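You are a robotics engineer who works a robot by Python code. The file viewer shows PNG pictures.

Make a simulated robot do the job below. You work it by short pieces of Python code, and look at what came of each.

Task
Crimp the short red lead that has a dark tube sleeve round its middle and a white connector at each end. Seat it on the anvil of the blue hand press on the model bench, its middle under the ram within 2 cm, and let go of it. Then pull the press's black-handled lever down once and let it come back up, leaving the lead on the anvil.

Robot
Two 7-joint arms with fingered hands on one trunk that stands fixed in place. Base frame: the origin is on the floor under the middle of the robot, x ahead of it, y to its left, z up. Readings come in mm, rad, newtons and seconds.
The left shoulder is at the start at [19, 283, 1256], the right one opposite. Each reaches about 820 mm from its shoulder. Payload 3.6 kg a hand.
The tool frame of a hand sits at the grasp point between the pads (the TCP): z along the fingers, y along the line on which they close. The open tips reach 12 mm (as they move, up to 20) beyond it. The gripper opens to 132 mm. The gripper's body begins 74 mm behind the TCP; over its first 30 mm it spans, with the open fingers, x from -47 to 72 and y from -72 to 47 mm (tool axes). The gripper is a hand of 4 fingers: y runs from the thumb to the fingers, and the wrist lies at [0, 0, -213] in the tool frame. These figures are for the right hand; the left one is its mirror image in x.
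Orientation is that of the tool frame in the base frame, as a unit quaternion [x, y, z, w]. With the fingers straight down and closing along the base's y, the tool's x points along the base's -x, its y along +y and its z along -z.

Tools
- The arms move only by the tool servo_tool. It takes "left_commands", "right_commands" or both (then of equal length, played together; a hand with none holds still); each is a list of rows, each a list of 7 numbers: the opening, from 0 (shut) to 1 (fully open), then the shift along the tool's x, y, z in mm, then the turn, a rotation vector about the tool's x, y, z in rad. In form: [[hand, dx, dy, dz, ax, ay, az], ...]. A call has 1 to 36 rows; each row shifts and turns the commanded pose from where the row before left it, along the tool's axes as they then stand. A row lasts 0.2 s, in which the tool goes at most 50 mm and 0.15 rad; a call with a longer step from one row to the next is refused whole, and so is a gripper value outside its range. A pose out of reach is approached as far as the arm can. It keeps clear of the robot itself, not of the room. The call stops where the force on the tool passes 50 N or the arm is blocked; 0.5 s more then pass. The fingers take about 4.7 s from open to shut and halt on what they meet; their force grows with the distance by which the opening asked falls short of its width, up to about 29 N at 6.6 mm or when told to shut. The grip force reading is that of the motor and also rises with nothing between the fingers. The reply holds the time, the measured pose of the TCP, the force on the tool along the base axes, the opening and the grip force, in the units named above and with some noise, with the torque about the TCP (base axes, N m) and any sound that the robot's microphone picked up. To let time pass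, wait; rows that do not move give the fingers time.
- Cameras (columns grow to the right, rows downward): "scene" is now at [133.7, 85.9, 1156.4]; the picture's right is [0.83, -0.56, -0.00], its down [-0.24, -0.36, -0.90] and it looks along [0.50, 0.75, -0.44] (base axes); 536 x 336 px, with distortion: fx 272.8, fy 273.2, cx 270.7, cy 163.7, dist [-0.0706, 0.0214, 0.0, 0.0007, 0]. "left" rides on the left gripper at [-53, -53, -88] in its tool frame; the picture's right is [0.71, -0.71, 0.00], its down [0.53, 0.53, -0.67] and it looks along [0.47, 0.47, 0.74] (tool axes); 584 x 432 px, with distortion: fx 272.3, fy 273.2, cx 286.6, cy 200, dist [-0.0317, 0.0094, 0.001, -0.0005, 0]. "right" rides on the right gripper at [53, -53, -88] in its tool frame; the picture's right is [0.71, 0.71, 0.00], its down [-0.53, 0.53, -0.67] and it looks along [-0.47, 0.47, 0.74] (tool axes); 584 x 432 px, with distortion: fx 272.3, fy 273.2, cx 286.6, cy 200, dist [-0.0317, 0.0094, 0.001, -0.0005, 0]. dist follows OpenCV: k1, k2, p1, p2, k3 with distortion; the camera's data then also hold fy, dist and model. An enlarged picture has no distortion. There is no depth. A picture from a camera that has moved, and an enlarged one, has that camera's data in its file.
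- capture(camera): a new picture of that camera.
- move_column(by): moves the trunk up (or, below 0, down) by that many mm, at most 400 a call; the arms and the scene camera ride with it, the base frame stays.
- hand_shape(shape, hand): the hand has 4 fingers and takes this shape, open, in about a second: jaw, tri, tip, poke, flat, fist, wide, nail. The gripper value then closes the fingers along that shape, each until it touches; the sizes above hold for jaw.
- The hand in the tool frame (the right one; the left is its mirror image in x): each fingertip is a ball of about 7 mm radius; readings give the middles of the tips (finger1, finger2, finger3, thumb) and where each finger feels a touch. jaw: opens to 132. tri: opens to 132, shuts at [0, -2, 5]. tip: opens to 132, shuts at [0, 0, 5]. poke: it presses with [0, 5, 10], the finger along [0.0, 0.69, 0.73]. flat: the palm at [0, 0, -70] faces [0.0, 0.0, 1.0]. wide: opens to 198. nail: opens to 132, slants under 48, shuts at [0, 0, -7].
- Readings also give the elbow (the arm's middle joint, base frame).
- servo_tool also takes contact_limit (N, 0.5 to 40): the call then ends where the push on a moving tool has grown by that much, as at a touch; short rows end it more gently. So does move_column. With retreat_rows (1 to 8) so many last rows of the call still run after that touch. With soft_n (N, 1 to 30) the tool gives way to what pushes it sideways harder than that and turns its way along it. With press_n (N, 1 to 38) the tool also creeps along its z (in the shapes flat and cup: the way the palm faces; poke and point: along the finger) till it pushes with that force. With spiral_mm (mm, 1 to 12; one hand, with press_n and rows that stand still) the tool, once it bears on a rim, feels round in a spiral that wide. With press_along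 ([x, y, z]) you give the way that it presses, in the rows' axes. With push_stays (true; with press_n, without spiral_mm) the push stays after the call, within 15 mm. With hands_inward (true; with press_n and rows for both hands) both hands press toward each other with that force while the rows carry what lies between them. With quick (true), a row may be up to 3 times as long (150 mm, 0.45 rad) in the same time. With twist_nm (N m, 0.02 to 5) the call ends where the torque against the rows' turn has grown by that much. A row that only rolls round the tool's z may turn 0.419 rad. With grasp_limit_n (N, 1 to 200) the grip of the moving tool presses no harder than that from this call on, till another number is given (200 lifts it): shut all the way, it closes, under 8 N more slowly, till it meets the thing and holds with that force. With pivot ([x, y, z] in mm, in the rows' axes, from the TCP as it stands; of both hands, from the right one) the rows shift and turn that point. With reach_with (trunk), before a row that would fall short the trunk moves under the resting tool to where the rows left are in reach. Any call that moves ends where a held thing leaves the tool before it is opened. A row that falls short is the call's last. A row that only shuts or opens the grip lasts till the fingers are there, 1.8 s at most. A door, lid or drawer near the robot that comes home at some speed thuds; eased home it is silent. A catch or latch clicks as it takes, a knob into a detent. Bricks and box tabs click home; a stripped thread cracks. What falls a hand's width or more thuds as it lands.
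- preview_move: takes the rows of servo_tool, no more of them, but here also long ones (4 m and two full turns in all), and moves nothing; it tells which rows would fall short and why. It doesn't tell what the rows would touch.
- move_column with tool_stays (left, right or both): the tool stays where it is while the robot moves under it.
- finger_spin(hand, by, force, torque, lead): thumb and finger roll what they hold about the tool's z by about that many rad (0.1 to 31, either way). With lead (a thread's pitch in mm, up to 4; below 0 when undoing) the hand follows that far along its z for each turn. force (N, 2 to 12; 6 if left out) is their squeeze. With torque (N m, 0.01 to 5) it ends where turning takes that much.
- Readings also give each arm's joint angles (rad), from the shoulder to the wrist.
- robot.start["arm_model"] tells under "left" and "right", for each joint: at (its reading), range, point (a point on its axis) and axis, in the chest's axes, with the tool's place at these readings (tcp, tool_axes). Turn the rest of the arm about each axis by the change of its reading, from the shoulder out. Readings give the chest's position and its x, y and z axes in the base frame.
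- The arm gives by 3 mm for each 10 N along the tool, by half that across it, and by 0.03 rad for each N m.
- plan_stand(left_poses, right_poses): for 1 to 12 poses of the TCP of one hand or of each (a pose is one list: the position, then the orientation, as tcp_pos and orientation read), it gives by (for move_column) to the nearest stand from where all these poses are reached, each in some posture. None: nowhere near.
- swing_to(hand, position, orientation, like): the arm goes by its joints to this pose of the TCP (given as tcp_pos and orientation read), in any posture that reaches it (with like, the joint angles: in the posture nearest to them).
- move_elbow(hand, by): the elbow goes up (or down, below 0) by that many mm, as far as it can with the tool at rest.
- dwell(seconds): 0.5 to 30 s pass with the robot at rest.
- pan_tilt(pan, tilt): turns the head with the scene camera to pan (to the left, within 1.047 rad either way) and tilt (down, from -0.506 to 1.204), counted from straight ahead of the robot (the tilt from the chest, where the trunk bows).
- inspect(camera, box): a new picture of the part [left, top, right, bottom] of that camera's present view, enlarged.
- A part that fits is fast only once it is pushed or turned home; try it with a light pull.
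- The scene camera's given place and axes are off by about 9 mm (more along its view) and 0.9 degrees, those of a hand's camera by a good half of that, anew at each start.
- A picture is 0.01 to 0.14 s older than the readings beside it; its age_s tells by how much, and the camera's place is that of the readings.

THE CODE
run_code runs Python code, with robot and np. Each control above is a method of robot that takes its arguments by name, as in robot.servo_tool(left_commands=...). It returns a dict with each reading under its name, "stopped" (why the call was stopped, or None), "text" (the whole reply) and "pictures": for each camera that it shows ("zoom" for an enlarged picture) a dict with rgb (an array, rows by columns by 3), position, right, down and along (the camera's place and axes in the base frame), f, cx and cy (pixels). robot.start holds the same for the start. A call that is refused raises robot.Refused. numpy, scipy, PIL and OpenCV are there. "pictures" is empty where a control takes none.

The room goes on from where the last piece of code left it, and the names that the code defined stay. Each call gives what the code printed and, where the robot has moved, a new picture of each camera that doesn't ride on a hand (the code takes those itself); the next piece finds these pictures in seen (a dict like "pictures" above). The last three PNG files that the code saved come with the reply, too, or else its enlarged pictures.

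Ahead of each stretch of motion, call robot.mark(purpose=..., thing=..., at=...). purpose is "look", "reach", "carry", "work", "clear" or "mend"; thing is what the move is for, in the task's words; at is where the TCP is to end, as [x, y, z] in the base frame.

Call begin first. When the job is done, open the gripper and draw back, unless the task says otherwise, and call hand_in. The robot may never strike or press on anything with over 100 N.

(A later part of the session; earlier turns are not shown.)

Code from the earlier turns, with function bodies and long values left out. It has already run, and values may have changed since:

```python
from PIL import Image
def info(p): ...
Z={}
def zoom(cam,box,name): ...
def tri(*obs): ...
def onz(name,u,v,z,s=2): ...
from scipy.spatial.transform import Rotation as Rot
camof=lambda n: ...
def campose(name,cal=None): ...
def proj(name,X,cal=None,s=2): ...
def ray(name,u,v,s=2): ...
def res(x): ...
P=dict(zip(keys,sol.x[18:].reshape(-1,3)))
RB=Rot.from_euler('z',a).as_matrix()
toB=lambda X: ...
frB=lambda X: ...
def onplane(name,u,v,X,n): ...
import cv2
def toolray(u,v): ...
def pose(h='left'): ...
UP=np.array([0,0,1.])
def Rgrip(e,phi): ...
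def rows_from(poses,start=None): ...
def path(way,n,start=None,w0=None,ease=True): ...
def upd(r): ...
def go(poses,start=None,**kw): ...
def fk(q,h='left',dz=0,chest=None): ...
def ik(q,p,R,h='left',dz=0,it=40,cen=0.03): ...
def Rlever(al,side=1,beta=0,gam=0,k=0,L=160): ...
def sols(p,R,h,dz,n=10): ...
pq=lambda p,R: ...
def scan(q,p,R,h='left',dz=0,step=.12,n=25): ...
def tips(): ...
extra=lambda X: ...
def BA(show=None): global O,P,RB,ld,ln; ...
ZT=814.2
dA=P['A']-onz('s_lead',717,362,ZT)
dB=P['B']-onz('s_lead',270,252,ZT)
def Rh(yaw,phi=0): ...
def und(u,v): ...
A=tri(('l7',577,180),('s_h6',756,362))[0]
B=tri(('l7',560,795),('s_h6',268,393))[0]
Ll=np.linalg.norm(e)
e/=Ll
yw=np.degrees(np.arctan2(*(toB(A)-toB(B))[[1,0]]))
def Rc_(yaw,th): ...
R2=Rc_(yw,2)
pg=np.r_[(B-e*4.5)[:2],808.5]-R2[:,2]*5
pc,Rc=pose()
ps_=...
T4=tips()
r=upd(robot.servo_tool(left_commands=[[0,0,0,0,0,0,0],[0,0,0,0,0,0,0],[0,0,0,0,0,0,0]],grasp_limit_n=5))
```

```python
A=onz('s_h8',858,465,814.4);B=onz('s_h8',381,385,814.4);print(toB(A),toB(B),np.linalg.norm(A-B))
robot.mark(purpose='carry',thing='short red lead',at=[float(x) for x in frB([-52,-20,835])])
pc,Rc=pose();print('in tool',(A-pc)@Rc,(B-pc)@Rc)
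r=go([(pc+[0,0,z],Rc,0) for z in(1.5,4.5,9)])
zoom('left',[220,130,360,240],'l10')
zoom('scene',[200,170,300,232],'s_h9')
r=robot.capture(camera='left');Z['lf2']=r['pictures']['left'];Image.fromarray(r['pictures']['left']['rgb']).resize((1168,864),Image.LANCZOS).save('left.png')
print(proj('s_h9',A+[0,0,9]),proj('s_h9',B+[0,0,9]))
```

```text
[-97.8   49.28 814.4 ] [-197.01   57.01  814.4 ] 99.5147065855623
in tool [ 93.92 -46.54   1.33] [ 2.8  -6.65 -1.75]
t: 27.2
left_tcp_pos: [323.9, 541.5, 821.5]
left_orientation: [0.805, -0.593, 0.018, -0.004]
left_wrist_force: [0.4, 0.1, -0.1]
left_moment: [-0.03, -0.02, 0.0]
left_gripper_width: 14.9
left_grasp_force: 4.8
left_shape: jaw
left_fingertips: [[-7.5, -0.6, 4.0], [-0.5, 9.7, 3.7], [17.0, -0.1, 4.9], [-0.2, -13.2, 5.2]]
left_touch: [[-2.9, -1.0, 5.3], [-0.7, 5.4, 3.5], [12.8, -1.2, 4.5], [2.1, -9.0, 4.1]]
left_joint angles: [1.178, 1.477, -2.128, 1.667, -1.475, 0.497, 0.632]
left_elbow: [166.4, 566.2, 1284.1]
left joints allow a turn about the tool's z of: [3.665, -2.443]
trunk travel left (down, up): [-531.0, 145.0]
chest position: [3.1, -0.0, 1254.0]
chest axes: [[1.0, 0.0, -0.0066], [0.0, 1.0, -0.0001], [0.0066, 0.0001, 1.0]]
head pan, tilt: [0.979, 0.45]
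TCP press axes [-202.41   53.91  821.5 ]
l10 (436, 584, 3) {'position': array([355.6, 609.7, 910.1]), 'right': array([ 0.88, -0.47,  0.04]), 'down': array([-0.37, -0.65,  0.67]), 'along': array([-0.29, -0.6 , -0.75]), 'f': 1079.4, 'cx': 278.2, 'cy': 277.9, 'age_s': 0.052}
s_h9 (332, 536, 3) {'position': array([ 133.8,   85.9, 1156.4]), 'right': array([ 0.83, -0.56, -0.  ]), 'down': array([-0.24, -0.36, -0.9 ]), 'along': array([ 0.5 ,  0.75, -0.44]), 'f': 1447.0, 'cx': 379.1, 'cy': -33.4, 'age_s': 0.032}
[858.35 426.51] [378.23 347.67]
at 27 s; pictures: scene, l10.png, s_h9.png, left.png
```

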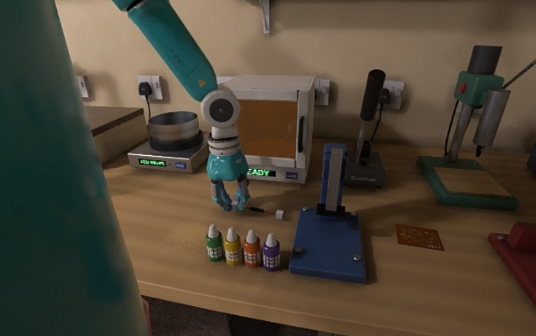

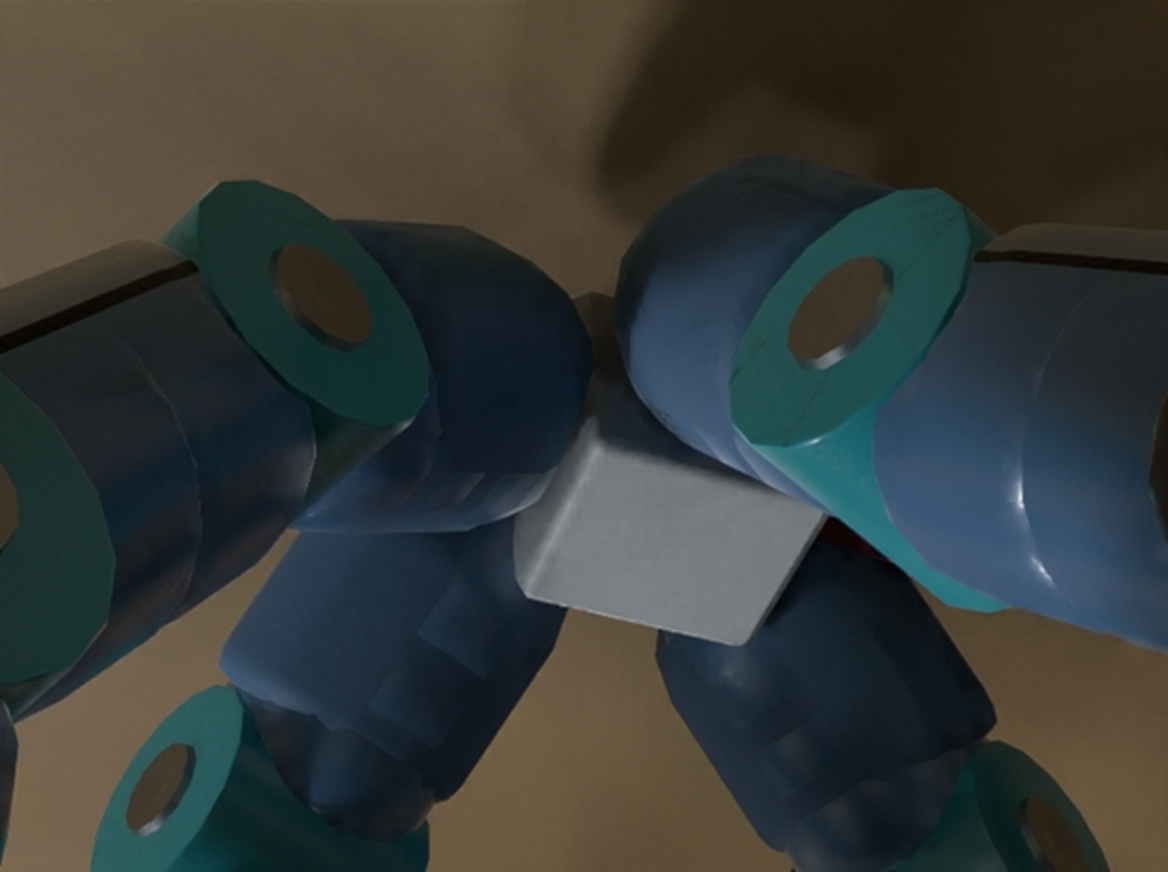

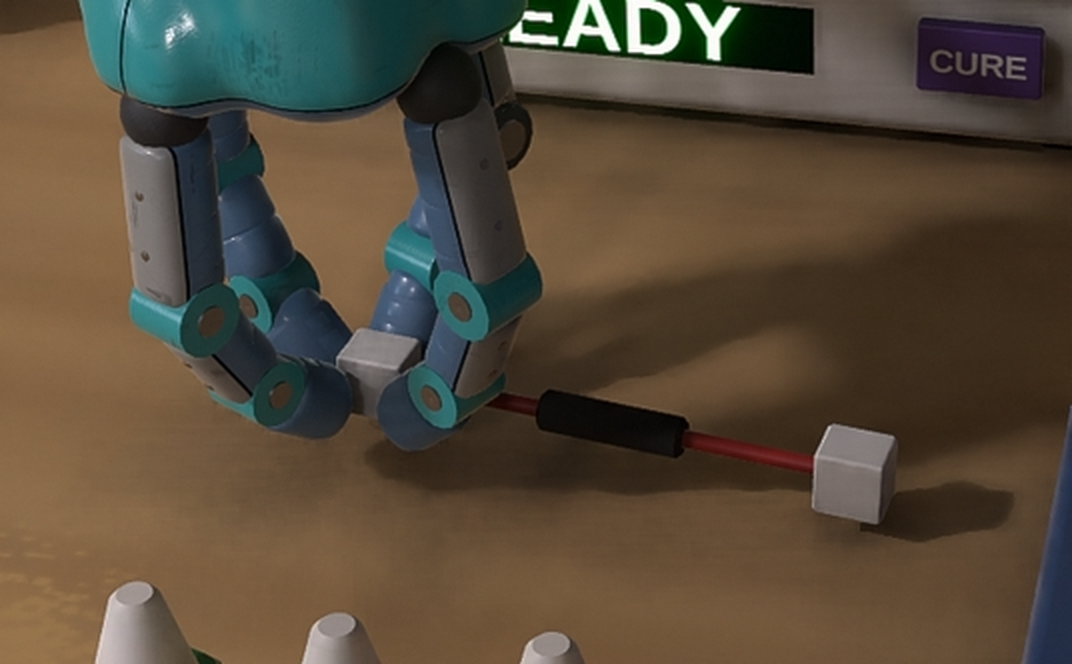

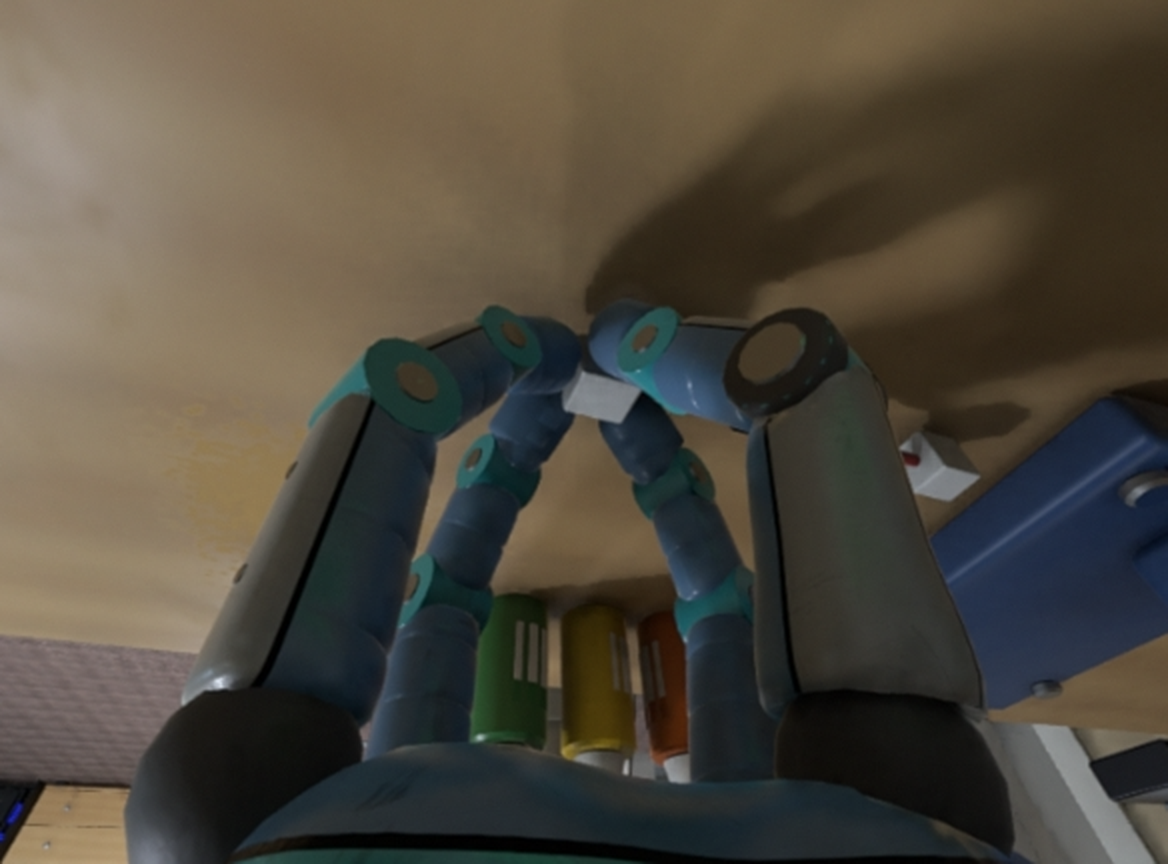

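```python
pc,Rc=pose()
A=tri(('s_h9',856,444),('lf2',*und(948,484)));B=tri(('s_h9',378,348),('l10',672,547));print(A,B)
At=(A[0]-pc)@Rc;Bt=(B[0]-pc)@Rc;print(At,Bt,np.linalg.norm(At-Bt))
def finger2d(r):
    rr=[7,23,48,73];f=lambda v:np.interp(r,rr,v)
    return [(35,-76,10),(f([37,47,55,56]),f([-33,-35,-38,-39]),10),(f([22,36.5,54,67]),f([-7,-7.7,-11,-12]),8.5),(r,5,7)]
def handpts(rs):
    out=[]
    for nm,d,r in zip(['f1','f2','f3','th'],[(-1,0),(0,1),(1,0),(0,-1)],rs):
        j=np.array(finger2d(r))
        for i in range(3):
            for t in np.linspace(0,1,7):
                a=j[i]*(1-t)+j[i+1]*t;out.append((nm,d[0]*a[0],d[1]*a[0],a[1],a[2]))
    for z,r in((-72,44),(-90,44),(-114,44),(-135,33),(-160,33),(-185,45)):
        for a in np.arange(0,6.28,.15):out.append(('palm',r*np.cos(a),r*np.sin(a),z,0))
    out+= [('cam',-55,-55,-92,20),('cam',-40,-40,-95,8),('wrist',0,0,-213,55)]
    return [o[0] for o in out],np.array([o[1:] for o in out])
boxes=dict(ram=([-8.7,-9.5,875],[8.7,8,986]),die=([-24.6,-11,865],[24.6,11,876]),head=([-19,6,918],[19,40,976]),col=([-20,36,820],[20,68,976]),bed=([-58,-93,800],[58,76,822]),cure=([-280,181,800],[-58,400,1038]),bench=([-900,-160,700],[900,600,800.5]))
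caps=dict(lever=([34,31,944],[33,-63,1109],11),hdl=([-72,151,905],[-72,151,990],6))
for i,u in enumerate((-89.6,-122,-155,-188)): caps['bot%d'%i]=([u,-80,800],[u,-80,842],15);caps['noz%d'%i]=([u,-80,842],[u,-80,866],7)
for u in(-47.6,47.6):caps['bolt%d'%u]=([u,-57.7,815],[u,-57.7,820],7)
def clear(p,R,rs,skip=()):
    nm,h=handpts(rs);X=toB(h[:,:3]@R.T+p);out=[]
    for k,(lo,hi) in boxes.items():
        if k in skip:continue
        d=np.linalg.norm(np.maximum(np.maximum(lo-X,X-hi),0),axis=1)-h[:,3];i=d.argmin();out.append((round(float(d[i]),1),k,nm[i]))
    for k,(a,b,r) in caps.items():
        if k in skip:continue
        a=np.array(a,float);b=np.array(b,float);t=np.clip((X-a)@(b-a)/((b-a)@(b-a)),0,1);d=np.linalg.norm(X-a-t[:,None]*(b-a),axis=1)-r-h[:,3];i=d.argmin();out.append((round(float(d[i]),1),k,nm[i]))
    return sorted(out)[:4]
def leadpose(mu,mv,ztop,yaw,pitch=0,Rref=None):
    Rref=Rc if Rref is None else Rref
    d=Rref@(At-Bt);d/=np.linalg.norm(d);h=np.array([d[0],d[1],0]);h/=np.linalg.norm(h)
    Rl=Rot.from_rotvec(np.cross(h,UP)*(np.radians(pitch)-np.arcsin(d[2])))
    y0=np.arctan2(h@RB[:,1],h@RB[:,0]);R=(Rot.from_euler('z',np.radians(yaw)-y0)*Rl).as_matrix()@Rref
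    return frB([mu,mv,ztop])-R@(At+Bt)/2,R
rs=[8,10,17,13]
for Y in(10,15,20,25):
    for mu,mv in((0,0),(-2,-2),(-3,-3)):
        p,R=leadpose(mu,mv,836,Y);print(Y,mu,mv,toB(p).round(),toB(p+R@Bt).round(),clear(p,R,[24]*4,('bed','bench')))
```

```text
(array([392.98, 463.66, 819.88]), array([0.88, 0.88])) (array([328.64, 539.79, 823.71]), array([1.12, 1.12]))
[ 94.74 -42.8    5.11] [ 3.09 -4.08 -2.02] 99.74479206086764
10 0 0 [-53. -12. 834.] [-49.  -9. 836.] [(1.6, 'head', 'palm'), (2.3, 'die', 'f3'), (4.1, 'ram', 'f3'), (9.6, 'bolt-47', 'f2')]
10 -2 -2 [-55. -14. 834.] [-51. -11. 836.] [(3.8, 'head', 'palm'), (4.3, 'die', 'f3'), (6.5, 'ram', 'f3'), (9.4, 'bolt-47', 'f2')]
10 -3 -3 [-56. -15. 834.] [-52. -12. 836.] [(5.1, 'head', 'palm'), (5.3, 'die', 'f3'), (7.7, 'ram', 'f3'), (9.5, 'bolt-47', 'f2')]
15 0 0 [-52. -16. 834.] [-48. -13. 836.] [(2.3, 'head', 'palm'), (3.1, 'die', 'f3'), (4.7, 'bolt-47', 'f2'), (4.7, 'ram', 'f3')]
15 -2 -2 [-54. -18. 834.] [-50. -15. 836.] [(4.5, 'bolt-47', 'f2'), (5.1, 'die', 'f3'), (5.1, 'head', 'palm'), (6.9, 'ram', 'f3')]
15 -3 -3 [-55. -19. 834.] [-51. -16. 836.] [(4.4, 'bolt-47', 'f2'), (6.1, 'die', 'f3'), (6.5, 'head', 'palm'), (8.1, 'ram', 'f3')]
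20 0 0 [-50. -21. 834.] [-47. -17. 836.] [(0.5, 'bolt-47', 'f2'), (3.7, 'die', 'f3'), (3.8, 'head', 'palm'), (5.0, 'ram', 'palm')]
20 -2 -2 [-52. -23. 834.] [-49. -19. 836.] [(-0.1, 'bolt-47', 'f2'), (5.7, 'die', 'f3'), (6.6, 'head', 'palm'), (7.0, 'ram', 'palm')]
20 -3 -3 [-53. -24. 834.] [-50. -20. 836.] [(-0.2, 'bolt-47', 'f2'), (6.7, 'die', 'f3'), (8.0, 'head', 'palm'), (8.1, 'ram', 'palm')]
25 0 0 [-48. -25. 834.] [-45. -21. 836.] [(-2.6, 'bolt-47', 'f2'), (4.1, 'die', 'f3'), (4.3, 'ram', 'palm'), (5.4, 'head', 'palm')]
25 -2 -2 [-50. -27. 834.] [-47. -23. 836.] [(-3.7, 'bolt-47', 'f2'), (6.1, 'die', 'f3'), (6.4, 'ram', 'palm'), (8.2, 'head', 'palm')]
25 -3 -3 [-51. -28. 834.] [-48. -24. 836.] [(-4.2, 'bolt-47', 'f2'), (7.1, 'die', 'f3'), (7.6, 'ram', 'palm'), (9.6, 'head', 'palm')]
at 27 s; pictures: none, as the robot has not moved
```

```python
W=[(*leadpose(-139,46,846,-1,1),0),(*leadpose(-75,6,851,9,1),0)]
W2=[(*leadpose(-35,-3,847,13,1),0),(*leadpose(-2,-2.5,841,16,0.5),0)]
ps_=path(W,10)
for p,R,w in ps_+path(W2,8,start=W[-1][:2]):print(toB(p).round(),toB(p+R@At).round(),clear(p,R,rs)[:3])
r=go(ps_)
zoom('scene',[240,160,390,270],'s_c1')
r=robot.capture(camera='left');Z['lf3']=r['pictures']['left'];Image.fromarray(r['pictures']['left']['rgb']).resize((1168,864),Image.LANCZOS).save('left.png')
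p,R=pose();print(proj('s_c1',p+R@At),proj('s_c1',p+R@Bt))
```

```text
[-201.   52.  827.] [-97.  47. 826.] [(14.0, 'bench', 'f2'), (35.8, 'cure', 'cam'), (78.9, 'bot3', 'f2')]
[-198.   49.  836.] [-94.  47. 838.] [(23.1, 'bench', 'f1'), (39.6, 'cure', 'cam'), (76.4, 'bot3', 'f2')]
[-193.   44.  843.] [-89.  45. 847.] [(29.6, 'bench', 'f1'), (45.5, 'cure', 'cam'), (71.8, 'bot3', 'f2')]
[-186.   38.  844.] [-82.  41. 849.] [(31.3, 'bench', 'f1'), (53.2, 'cure', 'cam'), (64.2, 'bot3', 'f2')]
[-177.   30.  846.] [-73.  37. 850.] [(32.6, 'bench', 'f1'), (56.1, 'bot3', 'f2'), (57.0, 'noz3', 'f2')]
[-166.   22.  847.] [-62.  32. 851.] [(33.6, 'bench', 'f1'), (48.6, 'noz3', 'f2'), (48.9, 'bot3', 'f2')]
[-154.   13.  847.] [-51.  26. 851.] [(34.2, 'bench', 'f1'), (41.1, 'noz2', 'f2'), (42.3, 'bot2', 'f2')]
[-143.    5.  848.] [-40.  21. 852.] [(31.6, 'noz2', 'f2'), (34.3, 'bot2', 'f2'), (34.5, 'bench', 'f1')]
[-133.   -1.  848.] [-31.  16. 852.] [(26.2, 'noz2', 'f2'), (29.9, 'bot2', 'f2'), (31.6, 'noz1', 'f2')]
[-128.   -5.  848.] [-26.  14. 852.] [(24.4, 'noz2', 'f2'), (25.7, 'noz1', 'f2'), (28.0, 'bot1', 'f2')]
[-123.   -7.  847.] [-21.  13. 852.] [(21.9, 'noz1', 'f2'), (24.5, 'noz2', 'f2'), (24.9, 'bot1', 'f2')]
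[-115.  -10.  847.] [-13.  11. 851.] [(16.4, 'noz1', 'f2'), (20.5, 'bot1', 'f2'), (26.9, 'noz2', 'f2')]
[-104.  -14.  846.] [ -2.   9. 850.] [(13.2, 'noz1', 'f2'), (18.0, 'bot1', 'f2'), (21.3, 'noz0', 'f2')]
[-91. -17. 844.] [ 10.   8. 848.] [(11.1, 'noz0', 'f2'), (14.3, 'bot0', 'f2'), (16.2, 'noz1', 'f2')]
[-79. -19. 843.] [ 22.   8. 846.] [(6.0, 'noz0', 'f2'), (10.2, 'bed', 'f3'), (10.7, 'bot0', 'f2')]
[-67. -20. 841.] [ 33.   9. 844.] [(6.6, 'die', 'f3'), (7.9, 'bed', 'f3'), (8.8, 'noz0', 'f2')]
[-58. -20. 839.] [ 41.  10. 842.] [(4.7, 'bed', 'f2'), (5.5, 'die', 'f3'), (9.7, 'ram', 'f3')]
[-53. -20. 838.] [ 46.  11. 841.] [(3.7, 'bed', 'f2'), (5.1, 'die', 'f3'), (6.4, 'head', 'palm')]
t: 29.7
left_tcp_pos: [334.8, 446.8, 847.9]
left_orientation: [0.872, -0.487, 0.045, -0.005]
left_wrist_force: [-0.5, -0.1, 0.1]
left_moment: [0.01, 0.0, -0.01]
left_gripper_width: 14.9
left_grasp_force: 5.4
left_shape: jaw
left_fingertips: [[-7.5, -0.6, 4.0], [0.0, 9.9, 3.5], [17.0, -0.1, 4.9], [-0.3, -12.5, 4.7]]
left_touch: [[-3.0, -1.4, 5.1], [-0.9, 5.2, 5.6], [11.8, -0.9, 3.8], [1.0, -8.8, 3.7]]
left_joint angles: [1.271, 1.45, -2.1, 1.939, -1.874, 0.572, 1.417]
left_elbow: [181.4, 556.0, 1294.3]
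left joints allow a turn about the tool's z of: [4.538, -1.571]
trunk travel left (down, up): [-531.0, 145.0]
chest position: [2.9, 1.0, 1255.1]
chest axes: [[1.0, 0.0, -0.0065], [0.0, 1.0, -0.0001], [0.0065, 0.0001, 1.0]]
head pan, tilt: [0.979, 0.45]
TCP press axes [-127.95   -5.6   847.9 ]
s_c1 (332, 536, 3) {'position': array([ 133.7,   85.9, 1157.1]), 'right': array([ 0.83, -0.56, -0.  ]), 'down': array([-0.24, -0.36, -0.9 ]), 'along': array([ 0.5 ,  0.75, -0.44]), 'f': 806.5, 'cx': 133.6, 'cy': 10.8, 'age_s': 0.033}
[533.35 315.71] [211.46 314.26]
at 30 s; pictures: scene, s_c1.png, left.png
```

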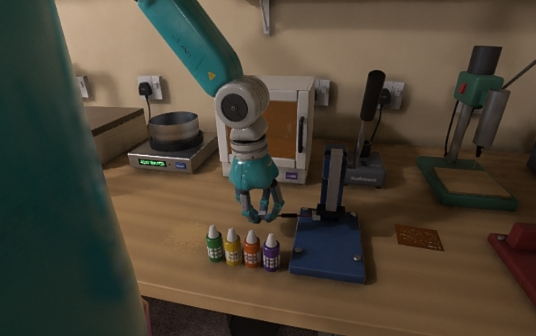

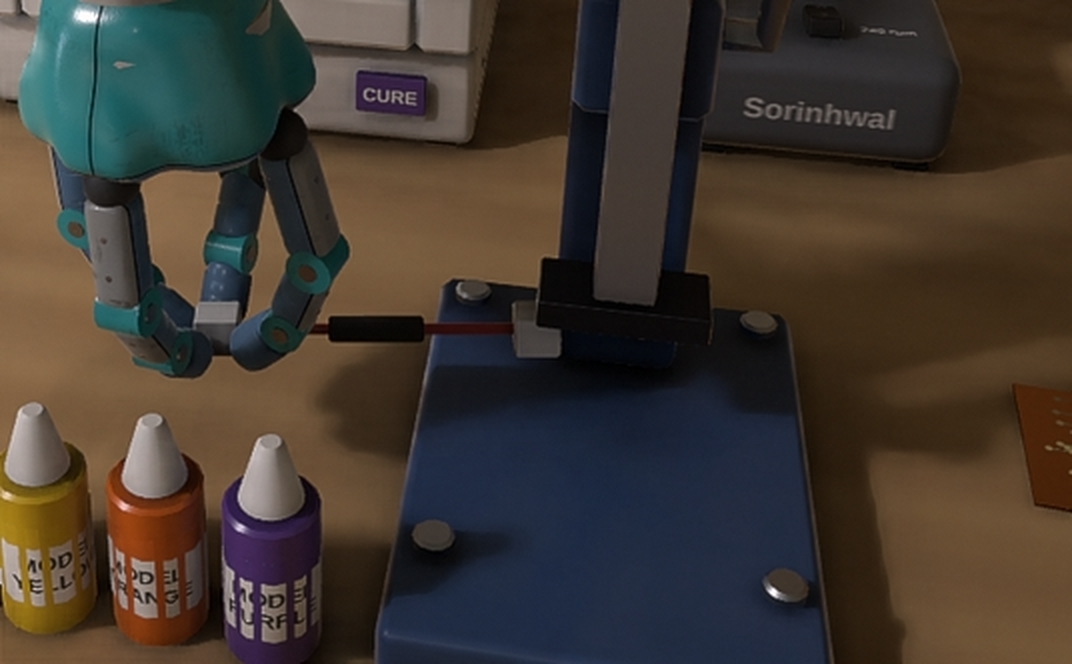

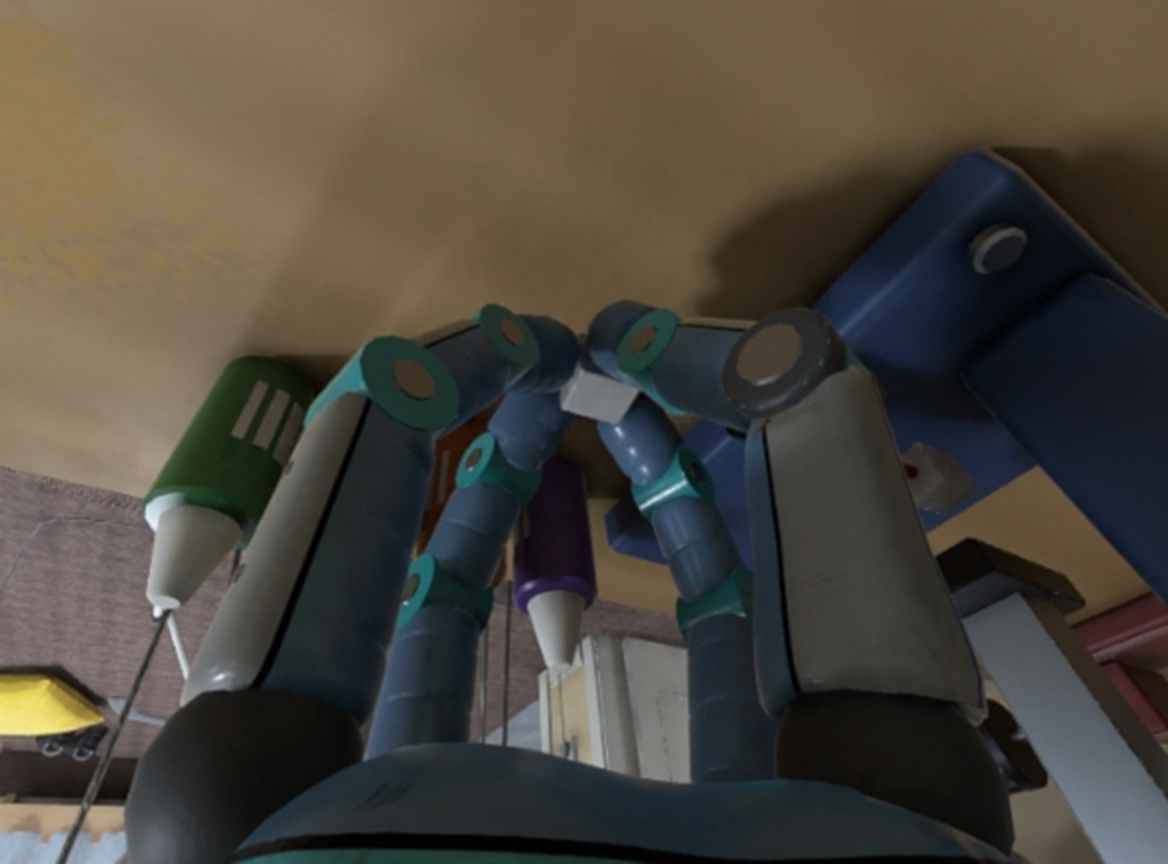

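```python
zoom('left',[430,200,584,420],'l11')
zoom('left',[440,60,584,200],'l12')
zoom('right',[325,100,425,200],'r_c1')
for k in['dieFLtop','dieFRtop','dieRRtop','dieRLtop','hub']:print(k,proj('l11',P[k]))
print(proj('l12',P['boltRL']),proj('l12',frB([-20,36.7,822])),proj('lf3',P['purple']),und(561,668))
print(proj('l11',p+R@At),proj('r_c1',p+R@At))
```

```text
l11 (436, 584, 3) {'position': array([346.3, 523. , 935.3]), 'right': array([ 0.97, -0.23,  0.09]), 'down': array([-0.23, -0.7 ,  0.68]), 'along': array([-0.1 , -0.68, -0.73]), 'f': 528.5, 'cx': -36.8, 'cy': 0.6, 'age_s': 0.053}
l12 (436, 584, 3) {'position': array([346.3, 523. , 935.3]), 'right': array([ 0.97, -0.23,  0.09]), 'down': array([-0.23, -0.7 ,  0.68]), 'along': array([-0.1 , -0.68, -0.73]), 'f': 825.2, 'cx': -385.3, 'cy': 436.5, 'age_s': 0.053}
r_c1 (436, 584, 3) {'position': array([ 298.5,   -5.2, 1423. ]), 'right': array([-0.71,  0.71,  0.  ]), 'down': array([0.53, 0.53, 0.67]), 'along': array([ 0.47,  0.47, -0.74]), 'f': 1176.1, 'cx': -93.8, 'cy': 436.3, 'age_s': 0.037}
dieFLtop [599.71 414.04]
dieFRtop [797.47 468.78]
dieRRtop [946.76 405.19]
dieRLtop [756.18 335.44]
hub [1896.1  1099.82]
[564.83 421.42] [434.11 745.  ] [564.63 669.59] (np.float64(560.9881214968847), np.float64(668.6324430233674))
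[656.05 162.72] [488.4  486.21]
at 30 s; pictures: l11.png, l12.png, r_c1.png
```

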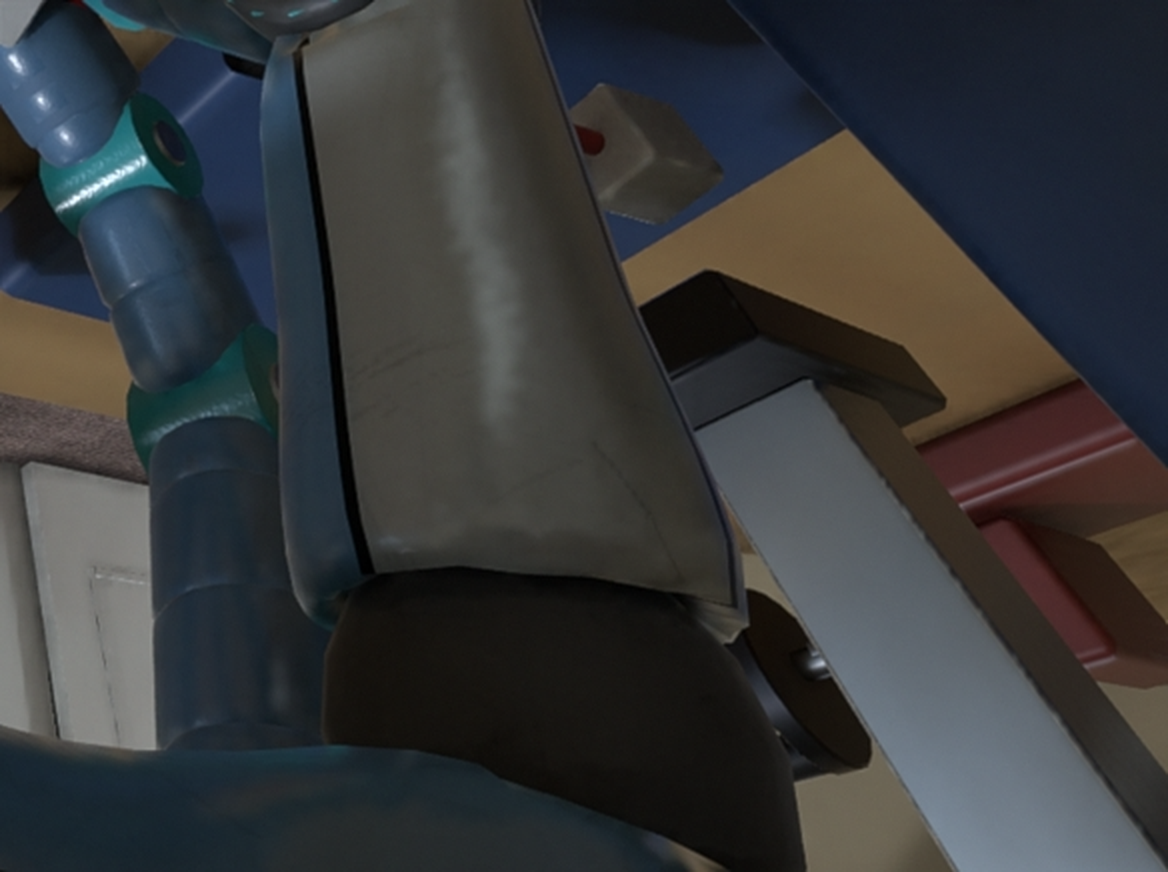

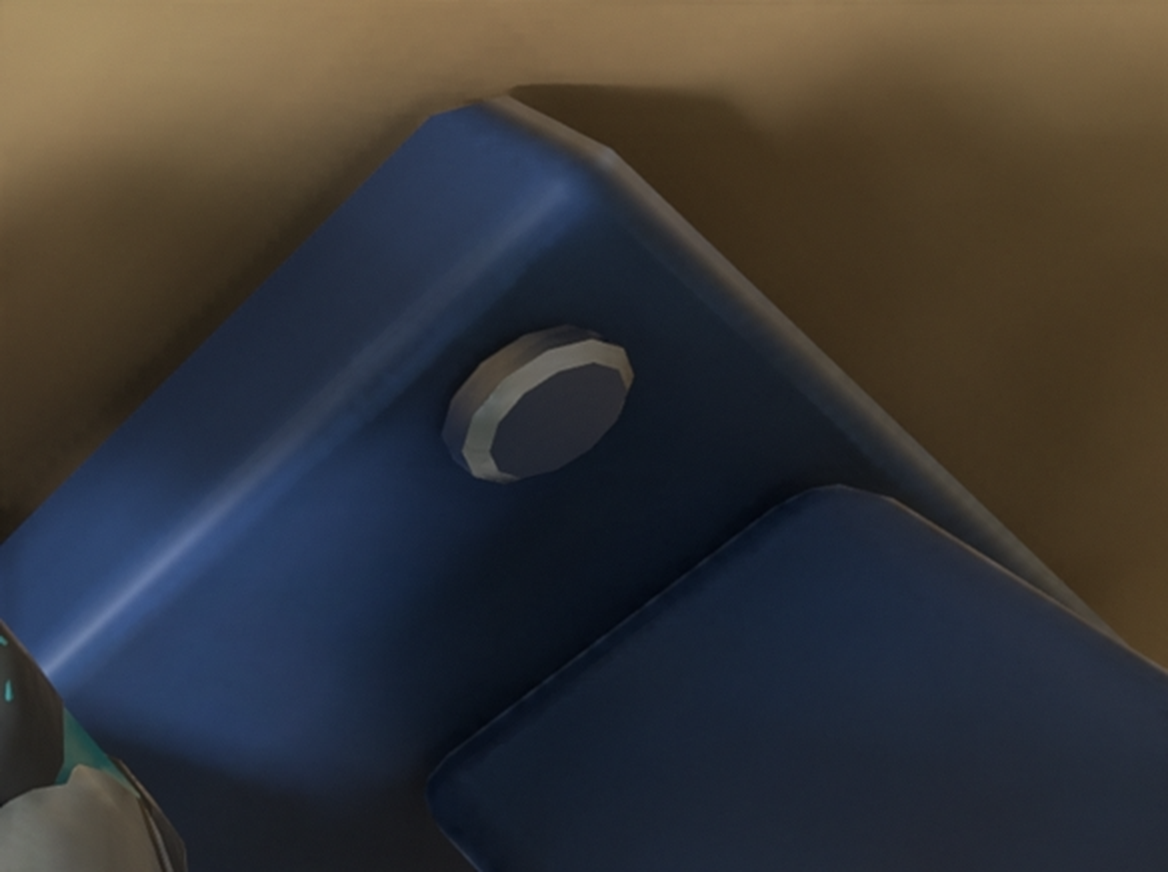

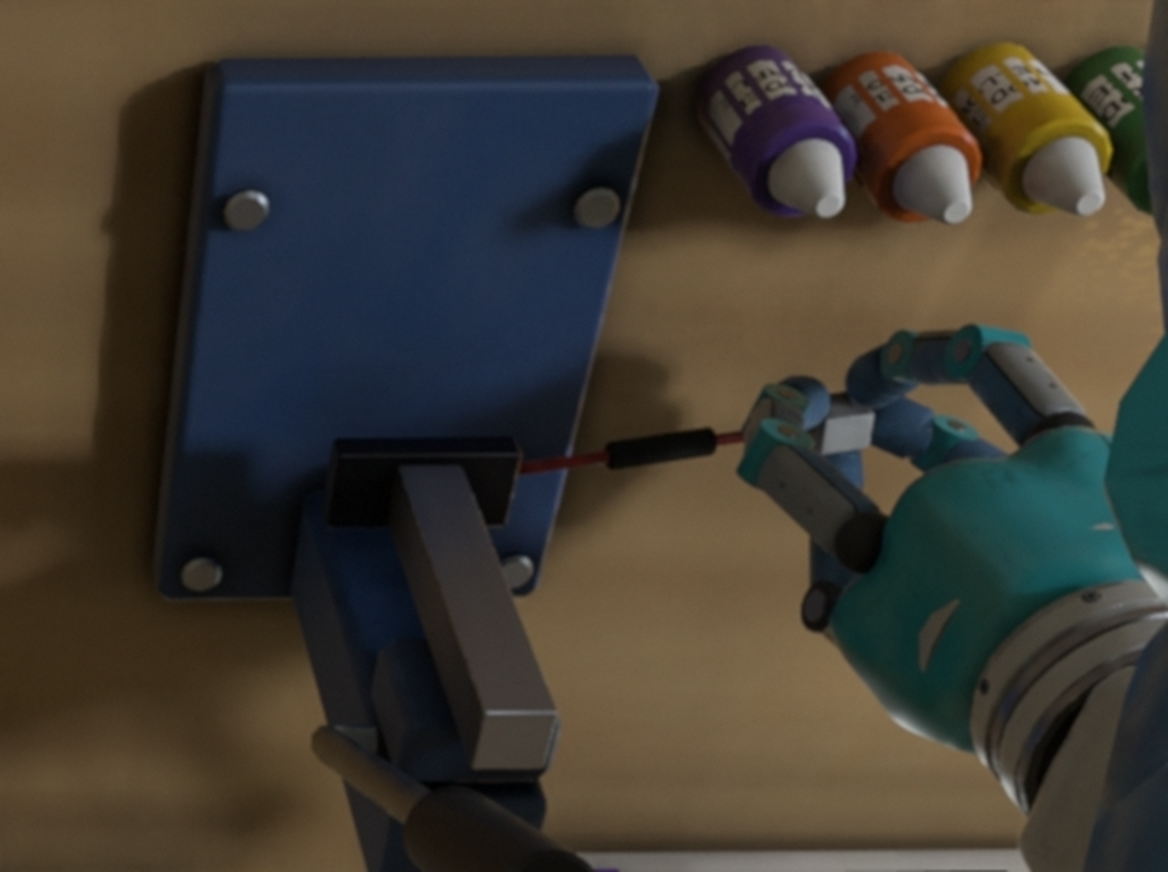

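```python
pc,Rc=pose()
A=tri(('s_c1',537,313),('l11',661,189));B=tri(('s_c1',219,310),('lf3',*und(598,399)),('r_c1',847,433));print(A,B)
At=(A[0]-pc)@Rc;Bt=(B[0]-pc)@Rc;print(At,Bt,np.linalg.norm(At-Bt),toB(A[0]),toB(B[0]))
print('bed z',toB(onplane('l12',428,792,frB([-20,0,0]),RB[:,0])),toB(tri(('l12',428,792),('s_ram',338,458))[0]))
W2=[(*leadpose(-32,-2,847,10,.5),0),(*leadpose(-1.5,-2.5,841,16,0),0)]
ps_=path(W2,9,ease=False)+[(*leadpose(-1.5,-2.5,z,16,0),0) for z in(839,837.7,836.8,836,835.2,834.4,833.6,832.8)]
for p,R,w in ps_:print(toB(p).round(),toB(p+R@At).round(),clear(p,R,rs)[:3])
r=go(ps_,contact_limit=2)
print(toB(tips()))
zoom('scene',[270,180,390,270],'s_c2')
zoom('right',[325,100,425,200],'r_c2')
r=robot.capture(camera='left');Z['lf4']=r['pictures']['left'];Image.fromarray(r['pictures']['left']['rgb']).resize((1168,864),Image.LANCZOS).save('left.png')
p,R=pose();print(proj('s_c2',p+R@At),proj('s_c2',p+R@Bt))
```

```text
(array([420.42, 386.46, 854.68]), array([0.11, 0.11])) (array([340.75, 445.81, 851.21]), array([1.3 , 1.43, 0.2 ]))
[ 96.44 -41.36   2.5 ] [ 4.19 -4.71 -2.77] 99.40913324261946 [-24.67  11.92 854.68] [-123.03   -2.11  851.21]
bed z [-20.    33.66 825.53] [-19.09  33.3  824.5 ]
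[-120.   -7.  847.] [-16.  11. 853.] [(20.1, 'noz1', 'f2'), (23.6, 'bot1', 'f2'), (26.2, 'noz2', 'f2')]
[-111.   -9.  846.] [ -8.  10. 852.] [(17.0, 'noz1', 'f2'), (21.3, 'bot1', 'f2'), (30.1, 'noz2', 'f2')]
[-103.  -11.  846.] [ -0.   9. 851.] [(16.2, 'noz1', 'f2'), (20.5, 'bot1', 'f2'), (23.2, 'noz0', 'f2')]
[-95. -12. 845.] [  8.   8. 849.] [(16.9, 'noz0', 'f2'), (17.6, 'noz1', 'f2'), (19.4, 'bot0', 'f2')]
[-87. -14. 844.] [ 16.   7. 848.] [(12.1, 'noz0', 'f2'), (14.0, 'bed', 'f3'), (15.6, 'die', 'f3')]
[-78. -16. 842.] [ 24.   8. 846.] [(9.1, 'die', 'f3'), (9.3, 'noz0', 'f2'), (9.5, 'bed', 'f3')]
[-70. -17. 841.] [ 31.   9. 845.] [(4.9, 'die', 'f3'), (7.8, 'bed', 'f3'), (9.8, 'noz0', 'f2')]
[-62. -19. 839.] [ 39.  10. 843.] [(4.2, 'die', 'f3'), (6.1, 'bed', 'f2'), (10.1, 'ram', 'f3')]
[-54. -20. 838.] [ 46.  11. 841.] [(3.5, 'bed', 'f2'), (4.7, 'die', 'f3'), (4.9, 'head', 'palm')]
[-54. -20. 836.] [ 46.  11. 839.] [(1.5, 'bed', 'f2'), (4.8, 'die', 'f3'), (4.9, 'head', 'palm')]
[-54. -20. 835.] [ 46.  11. 838.] [(0.2, 'bed', 'f2'), (4.8, 'die', 'f3'), (4.9, 'head', 'palm')]
[-54. -20. 834.] [ 46.  11. 837.] [(-0.7, 'bed', 'f2'), (4.8, 'die', 'f3'), (4.9, 'head', 'palm')]
[-54. -20. 833.] [ 46.  11. 836.] [(-1.5, 'bed', 'f2'), (4.8, 'die', 'f3'), (4.9, 'head', 'palm')]
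[-54. -20. 832.] [ 46.  11. 835.] [(-2.3, 'bed', 'f2'), (4.9, 'die', 'f3'), (4.9, 'head', 'palm')]
[-54. -20. 831.] [ 46.  11. 834.] [(-3.1, 'bed', 'f2'), (4.9, 'die', 'f3'), (4.9, 'head', 'palm')]
[-54. -20. 830.] [ 46.  11. 834.] [(-3.9, 'bed', 'f2'), (4.9, 'die', 'f3'), (4.9, 'head', 'palm')]
[-54. -20. 830.] [ 46.  11. 833.] [(-4.7, 'bed', 'f2'), (4.9, 'die', 'f3'), (4.9, 'head', 'palm')]
t: 34.7
left_tcp_pos: [377.4, 385.1, 832.2]
left_orientation: [0.903, -0.428, 0.027, -0.005]
left_wrist_force: [-0.1, -0.3, 0.6]
left_moment: [0.01, 0.0, -0.02]
left_gripper_width: 14.0
left_grasp_force: 4.8
left_shape: jaw
left_fingertips: [[-8.0, -0.1, 4.9], [0.0, 9.9, 3.5], [17.0, -0.1, 4.9], [-0.3, -12.5, 4.7]]
left_touch: [[-2.2, -0.9, 5.6], [-1.3, 4.9, 5.0], [12.8, -1.4, 4.6], [1.6, -9.3, 4.4]]
left_joint angles: [1.297, 1.229, -2.046, 1.855, -1.847, 0.674, 1.698]
left_elbow: [235.5, 520.5, 1271.3]
left joints allow a turn about the tool's z of: [4.887, -1.396]
trunk travel left (down, up): [-528.0, 147.0]
chest position: [2.3, -0.9, 1251.2]
chest axes: [[1.0, 0.0, -0.007], [0.0, 1.0, 0.0], [0.007, 0.0, 1.0]]
head pan, tilt: [0.979, 0.45]
stopped in row 16 (left hand): the force on the tool changed by as much as was asked; the commanded pose now lies on the row's line, as far along as the tool got
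TCP press axes [-54.24 -19.36 832.2 ]
[[-61.95 -18.3  826.95]
 [-55.09 -29.11 828.39]
 [-37.11 -20.89 828.07]
 [-53.04  -6.77 827.9 ]]
s_c2 (332, 536, 3) {'position': array([ 133.8,   85.9, 1153.5]), 'right': array([ 0.83, -0.56, -0.  ]), 'down': array([-0.24, -0.36, -0.9 ]), 'along': array([ 0.5 ,  0.75, -0.44]), 'f': 981.7, 'cx': 49.8, 'cy': -58.8, 'age_s': 0.029}
r_c2 (436, 584, 3) {'position': array([ 298.6,   -5.3, 1423. ]), 'right': array([-0.71,  0.71,  0.  ]), 'down': array([0.53, 0.53, 0.67]), 'along': array([ 0.47,  0.47, -0.74]), 'f': 1176.1, 'cx': -93.8, 'cy': 436.3, 'age_s': 0.033}
[710.43 321.63] [314.38 342.48]
at 35 s; pictures: scene, s_c2.png, r_c2.png, left.png
```

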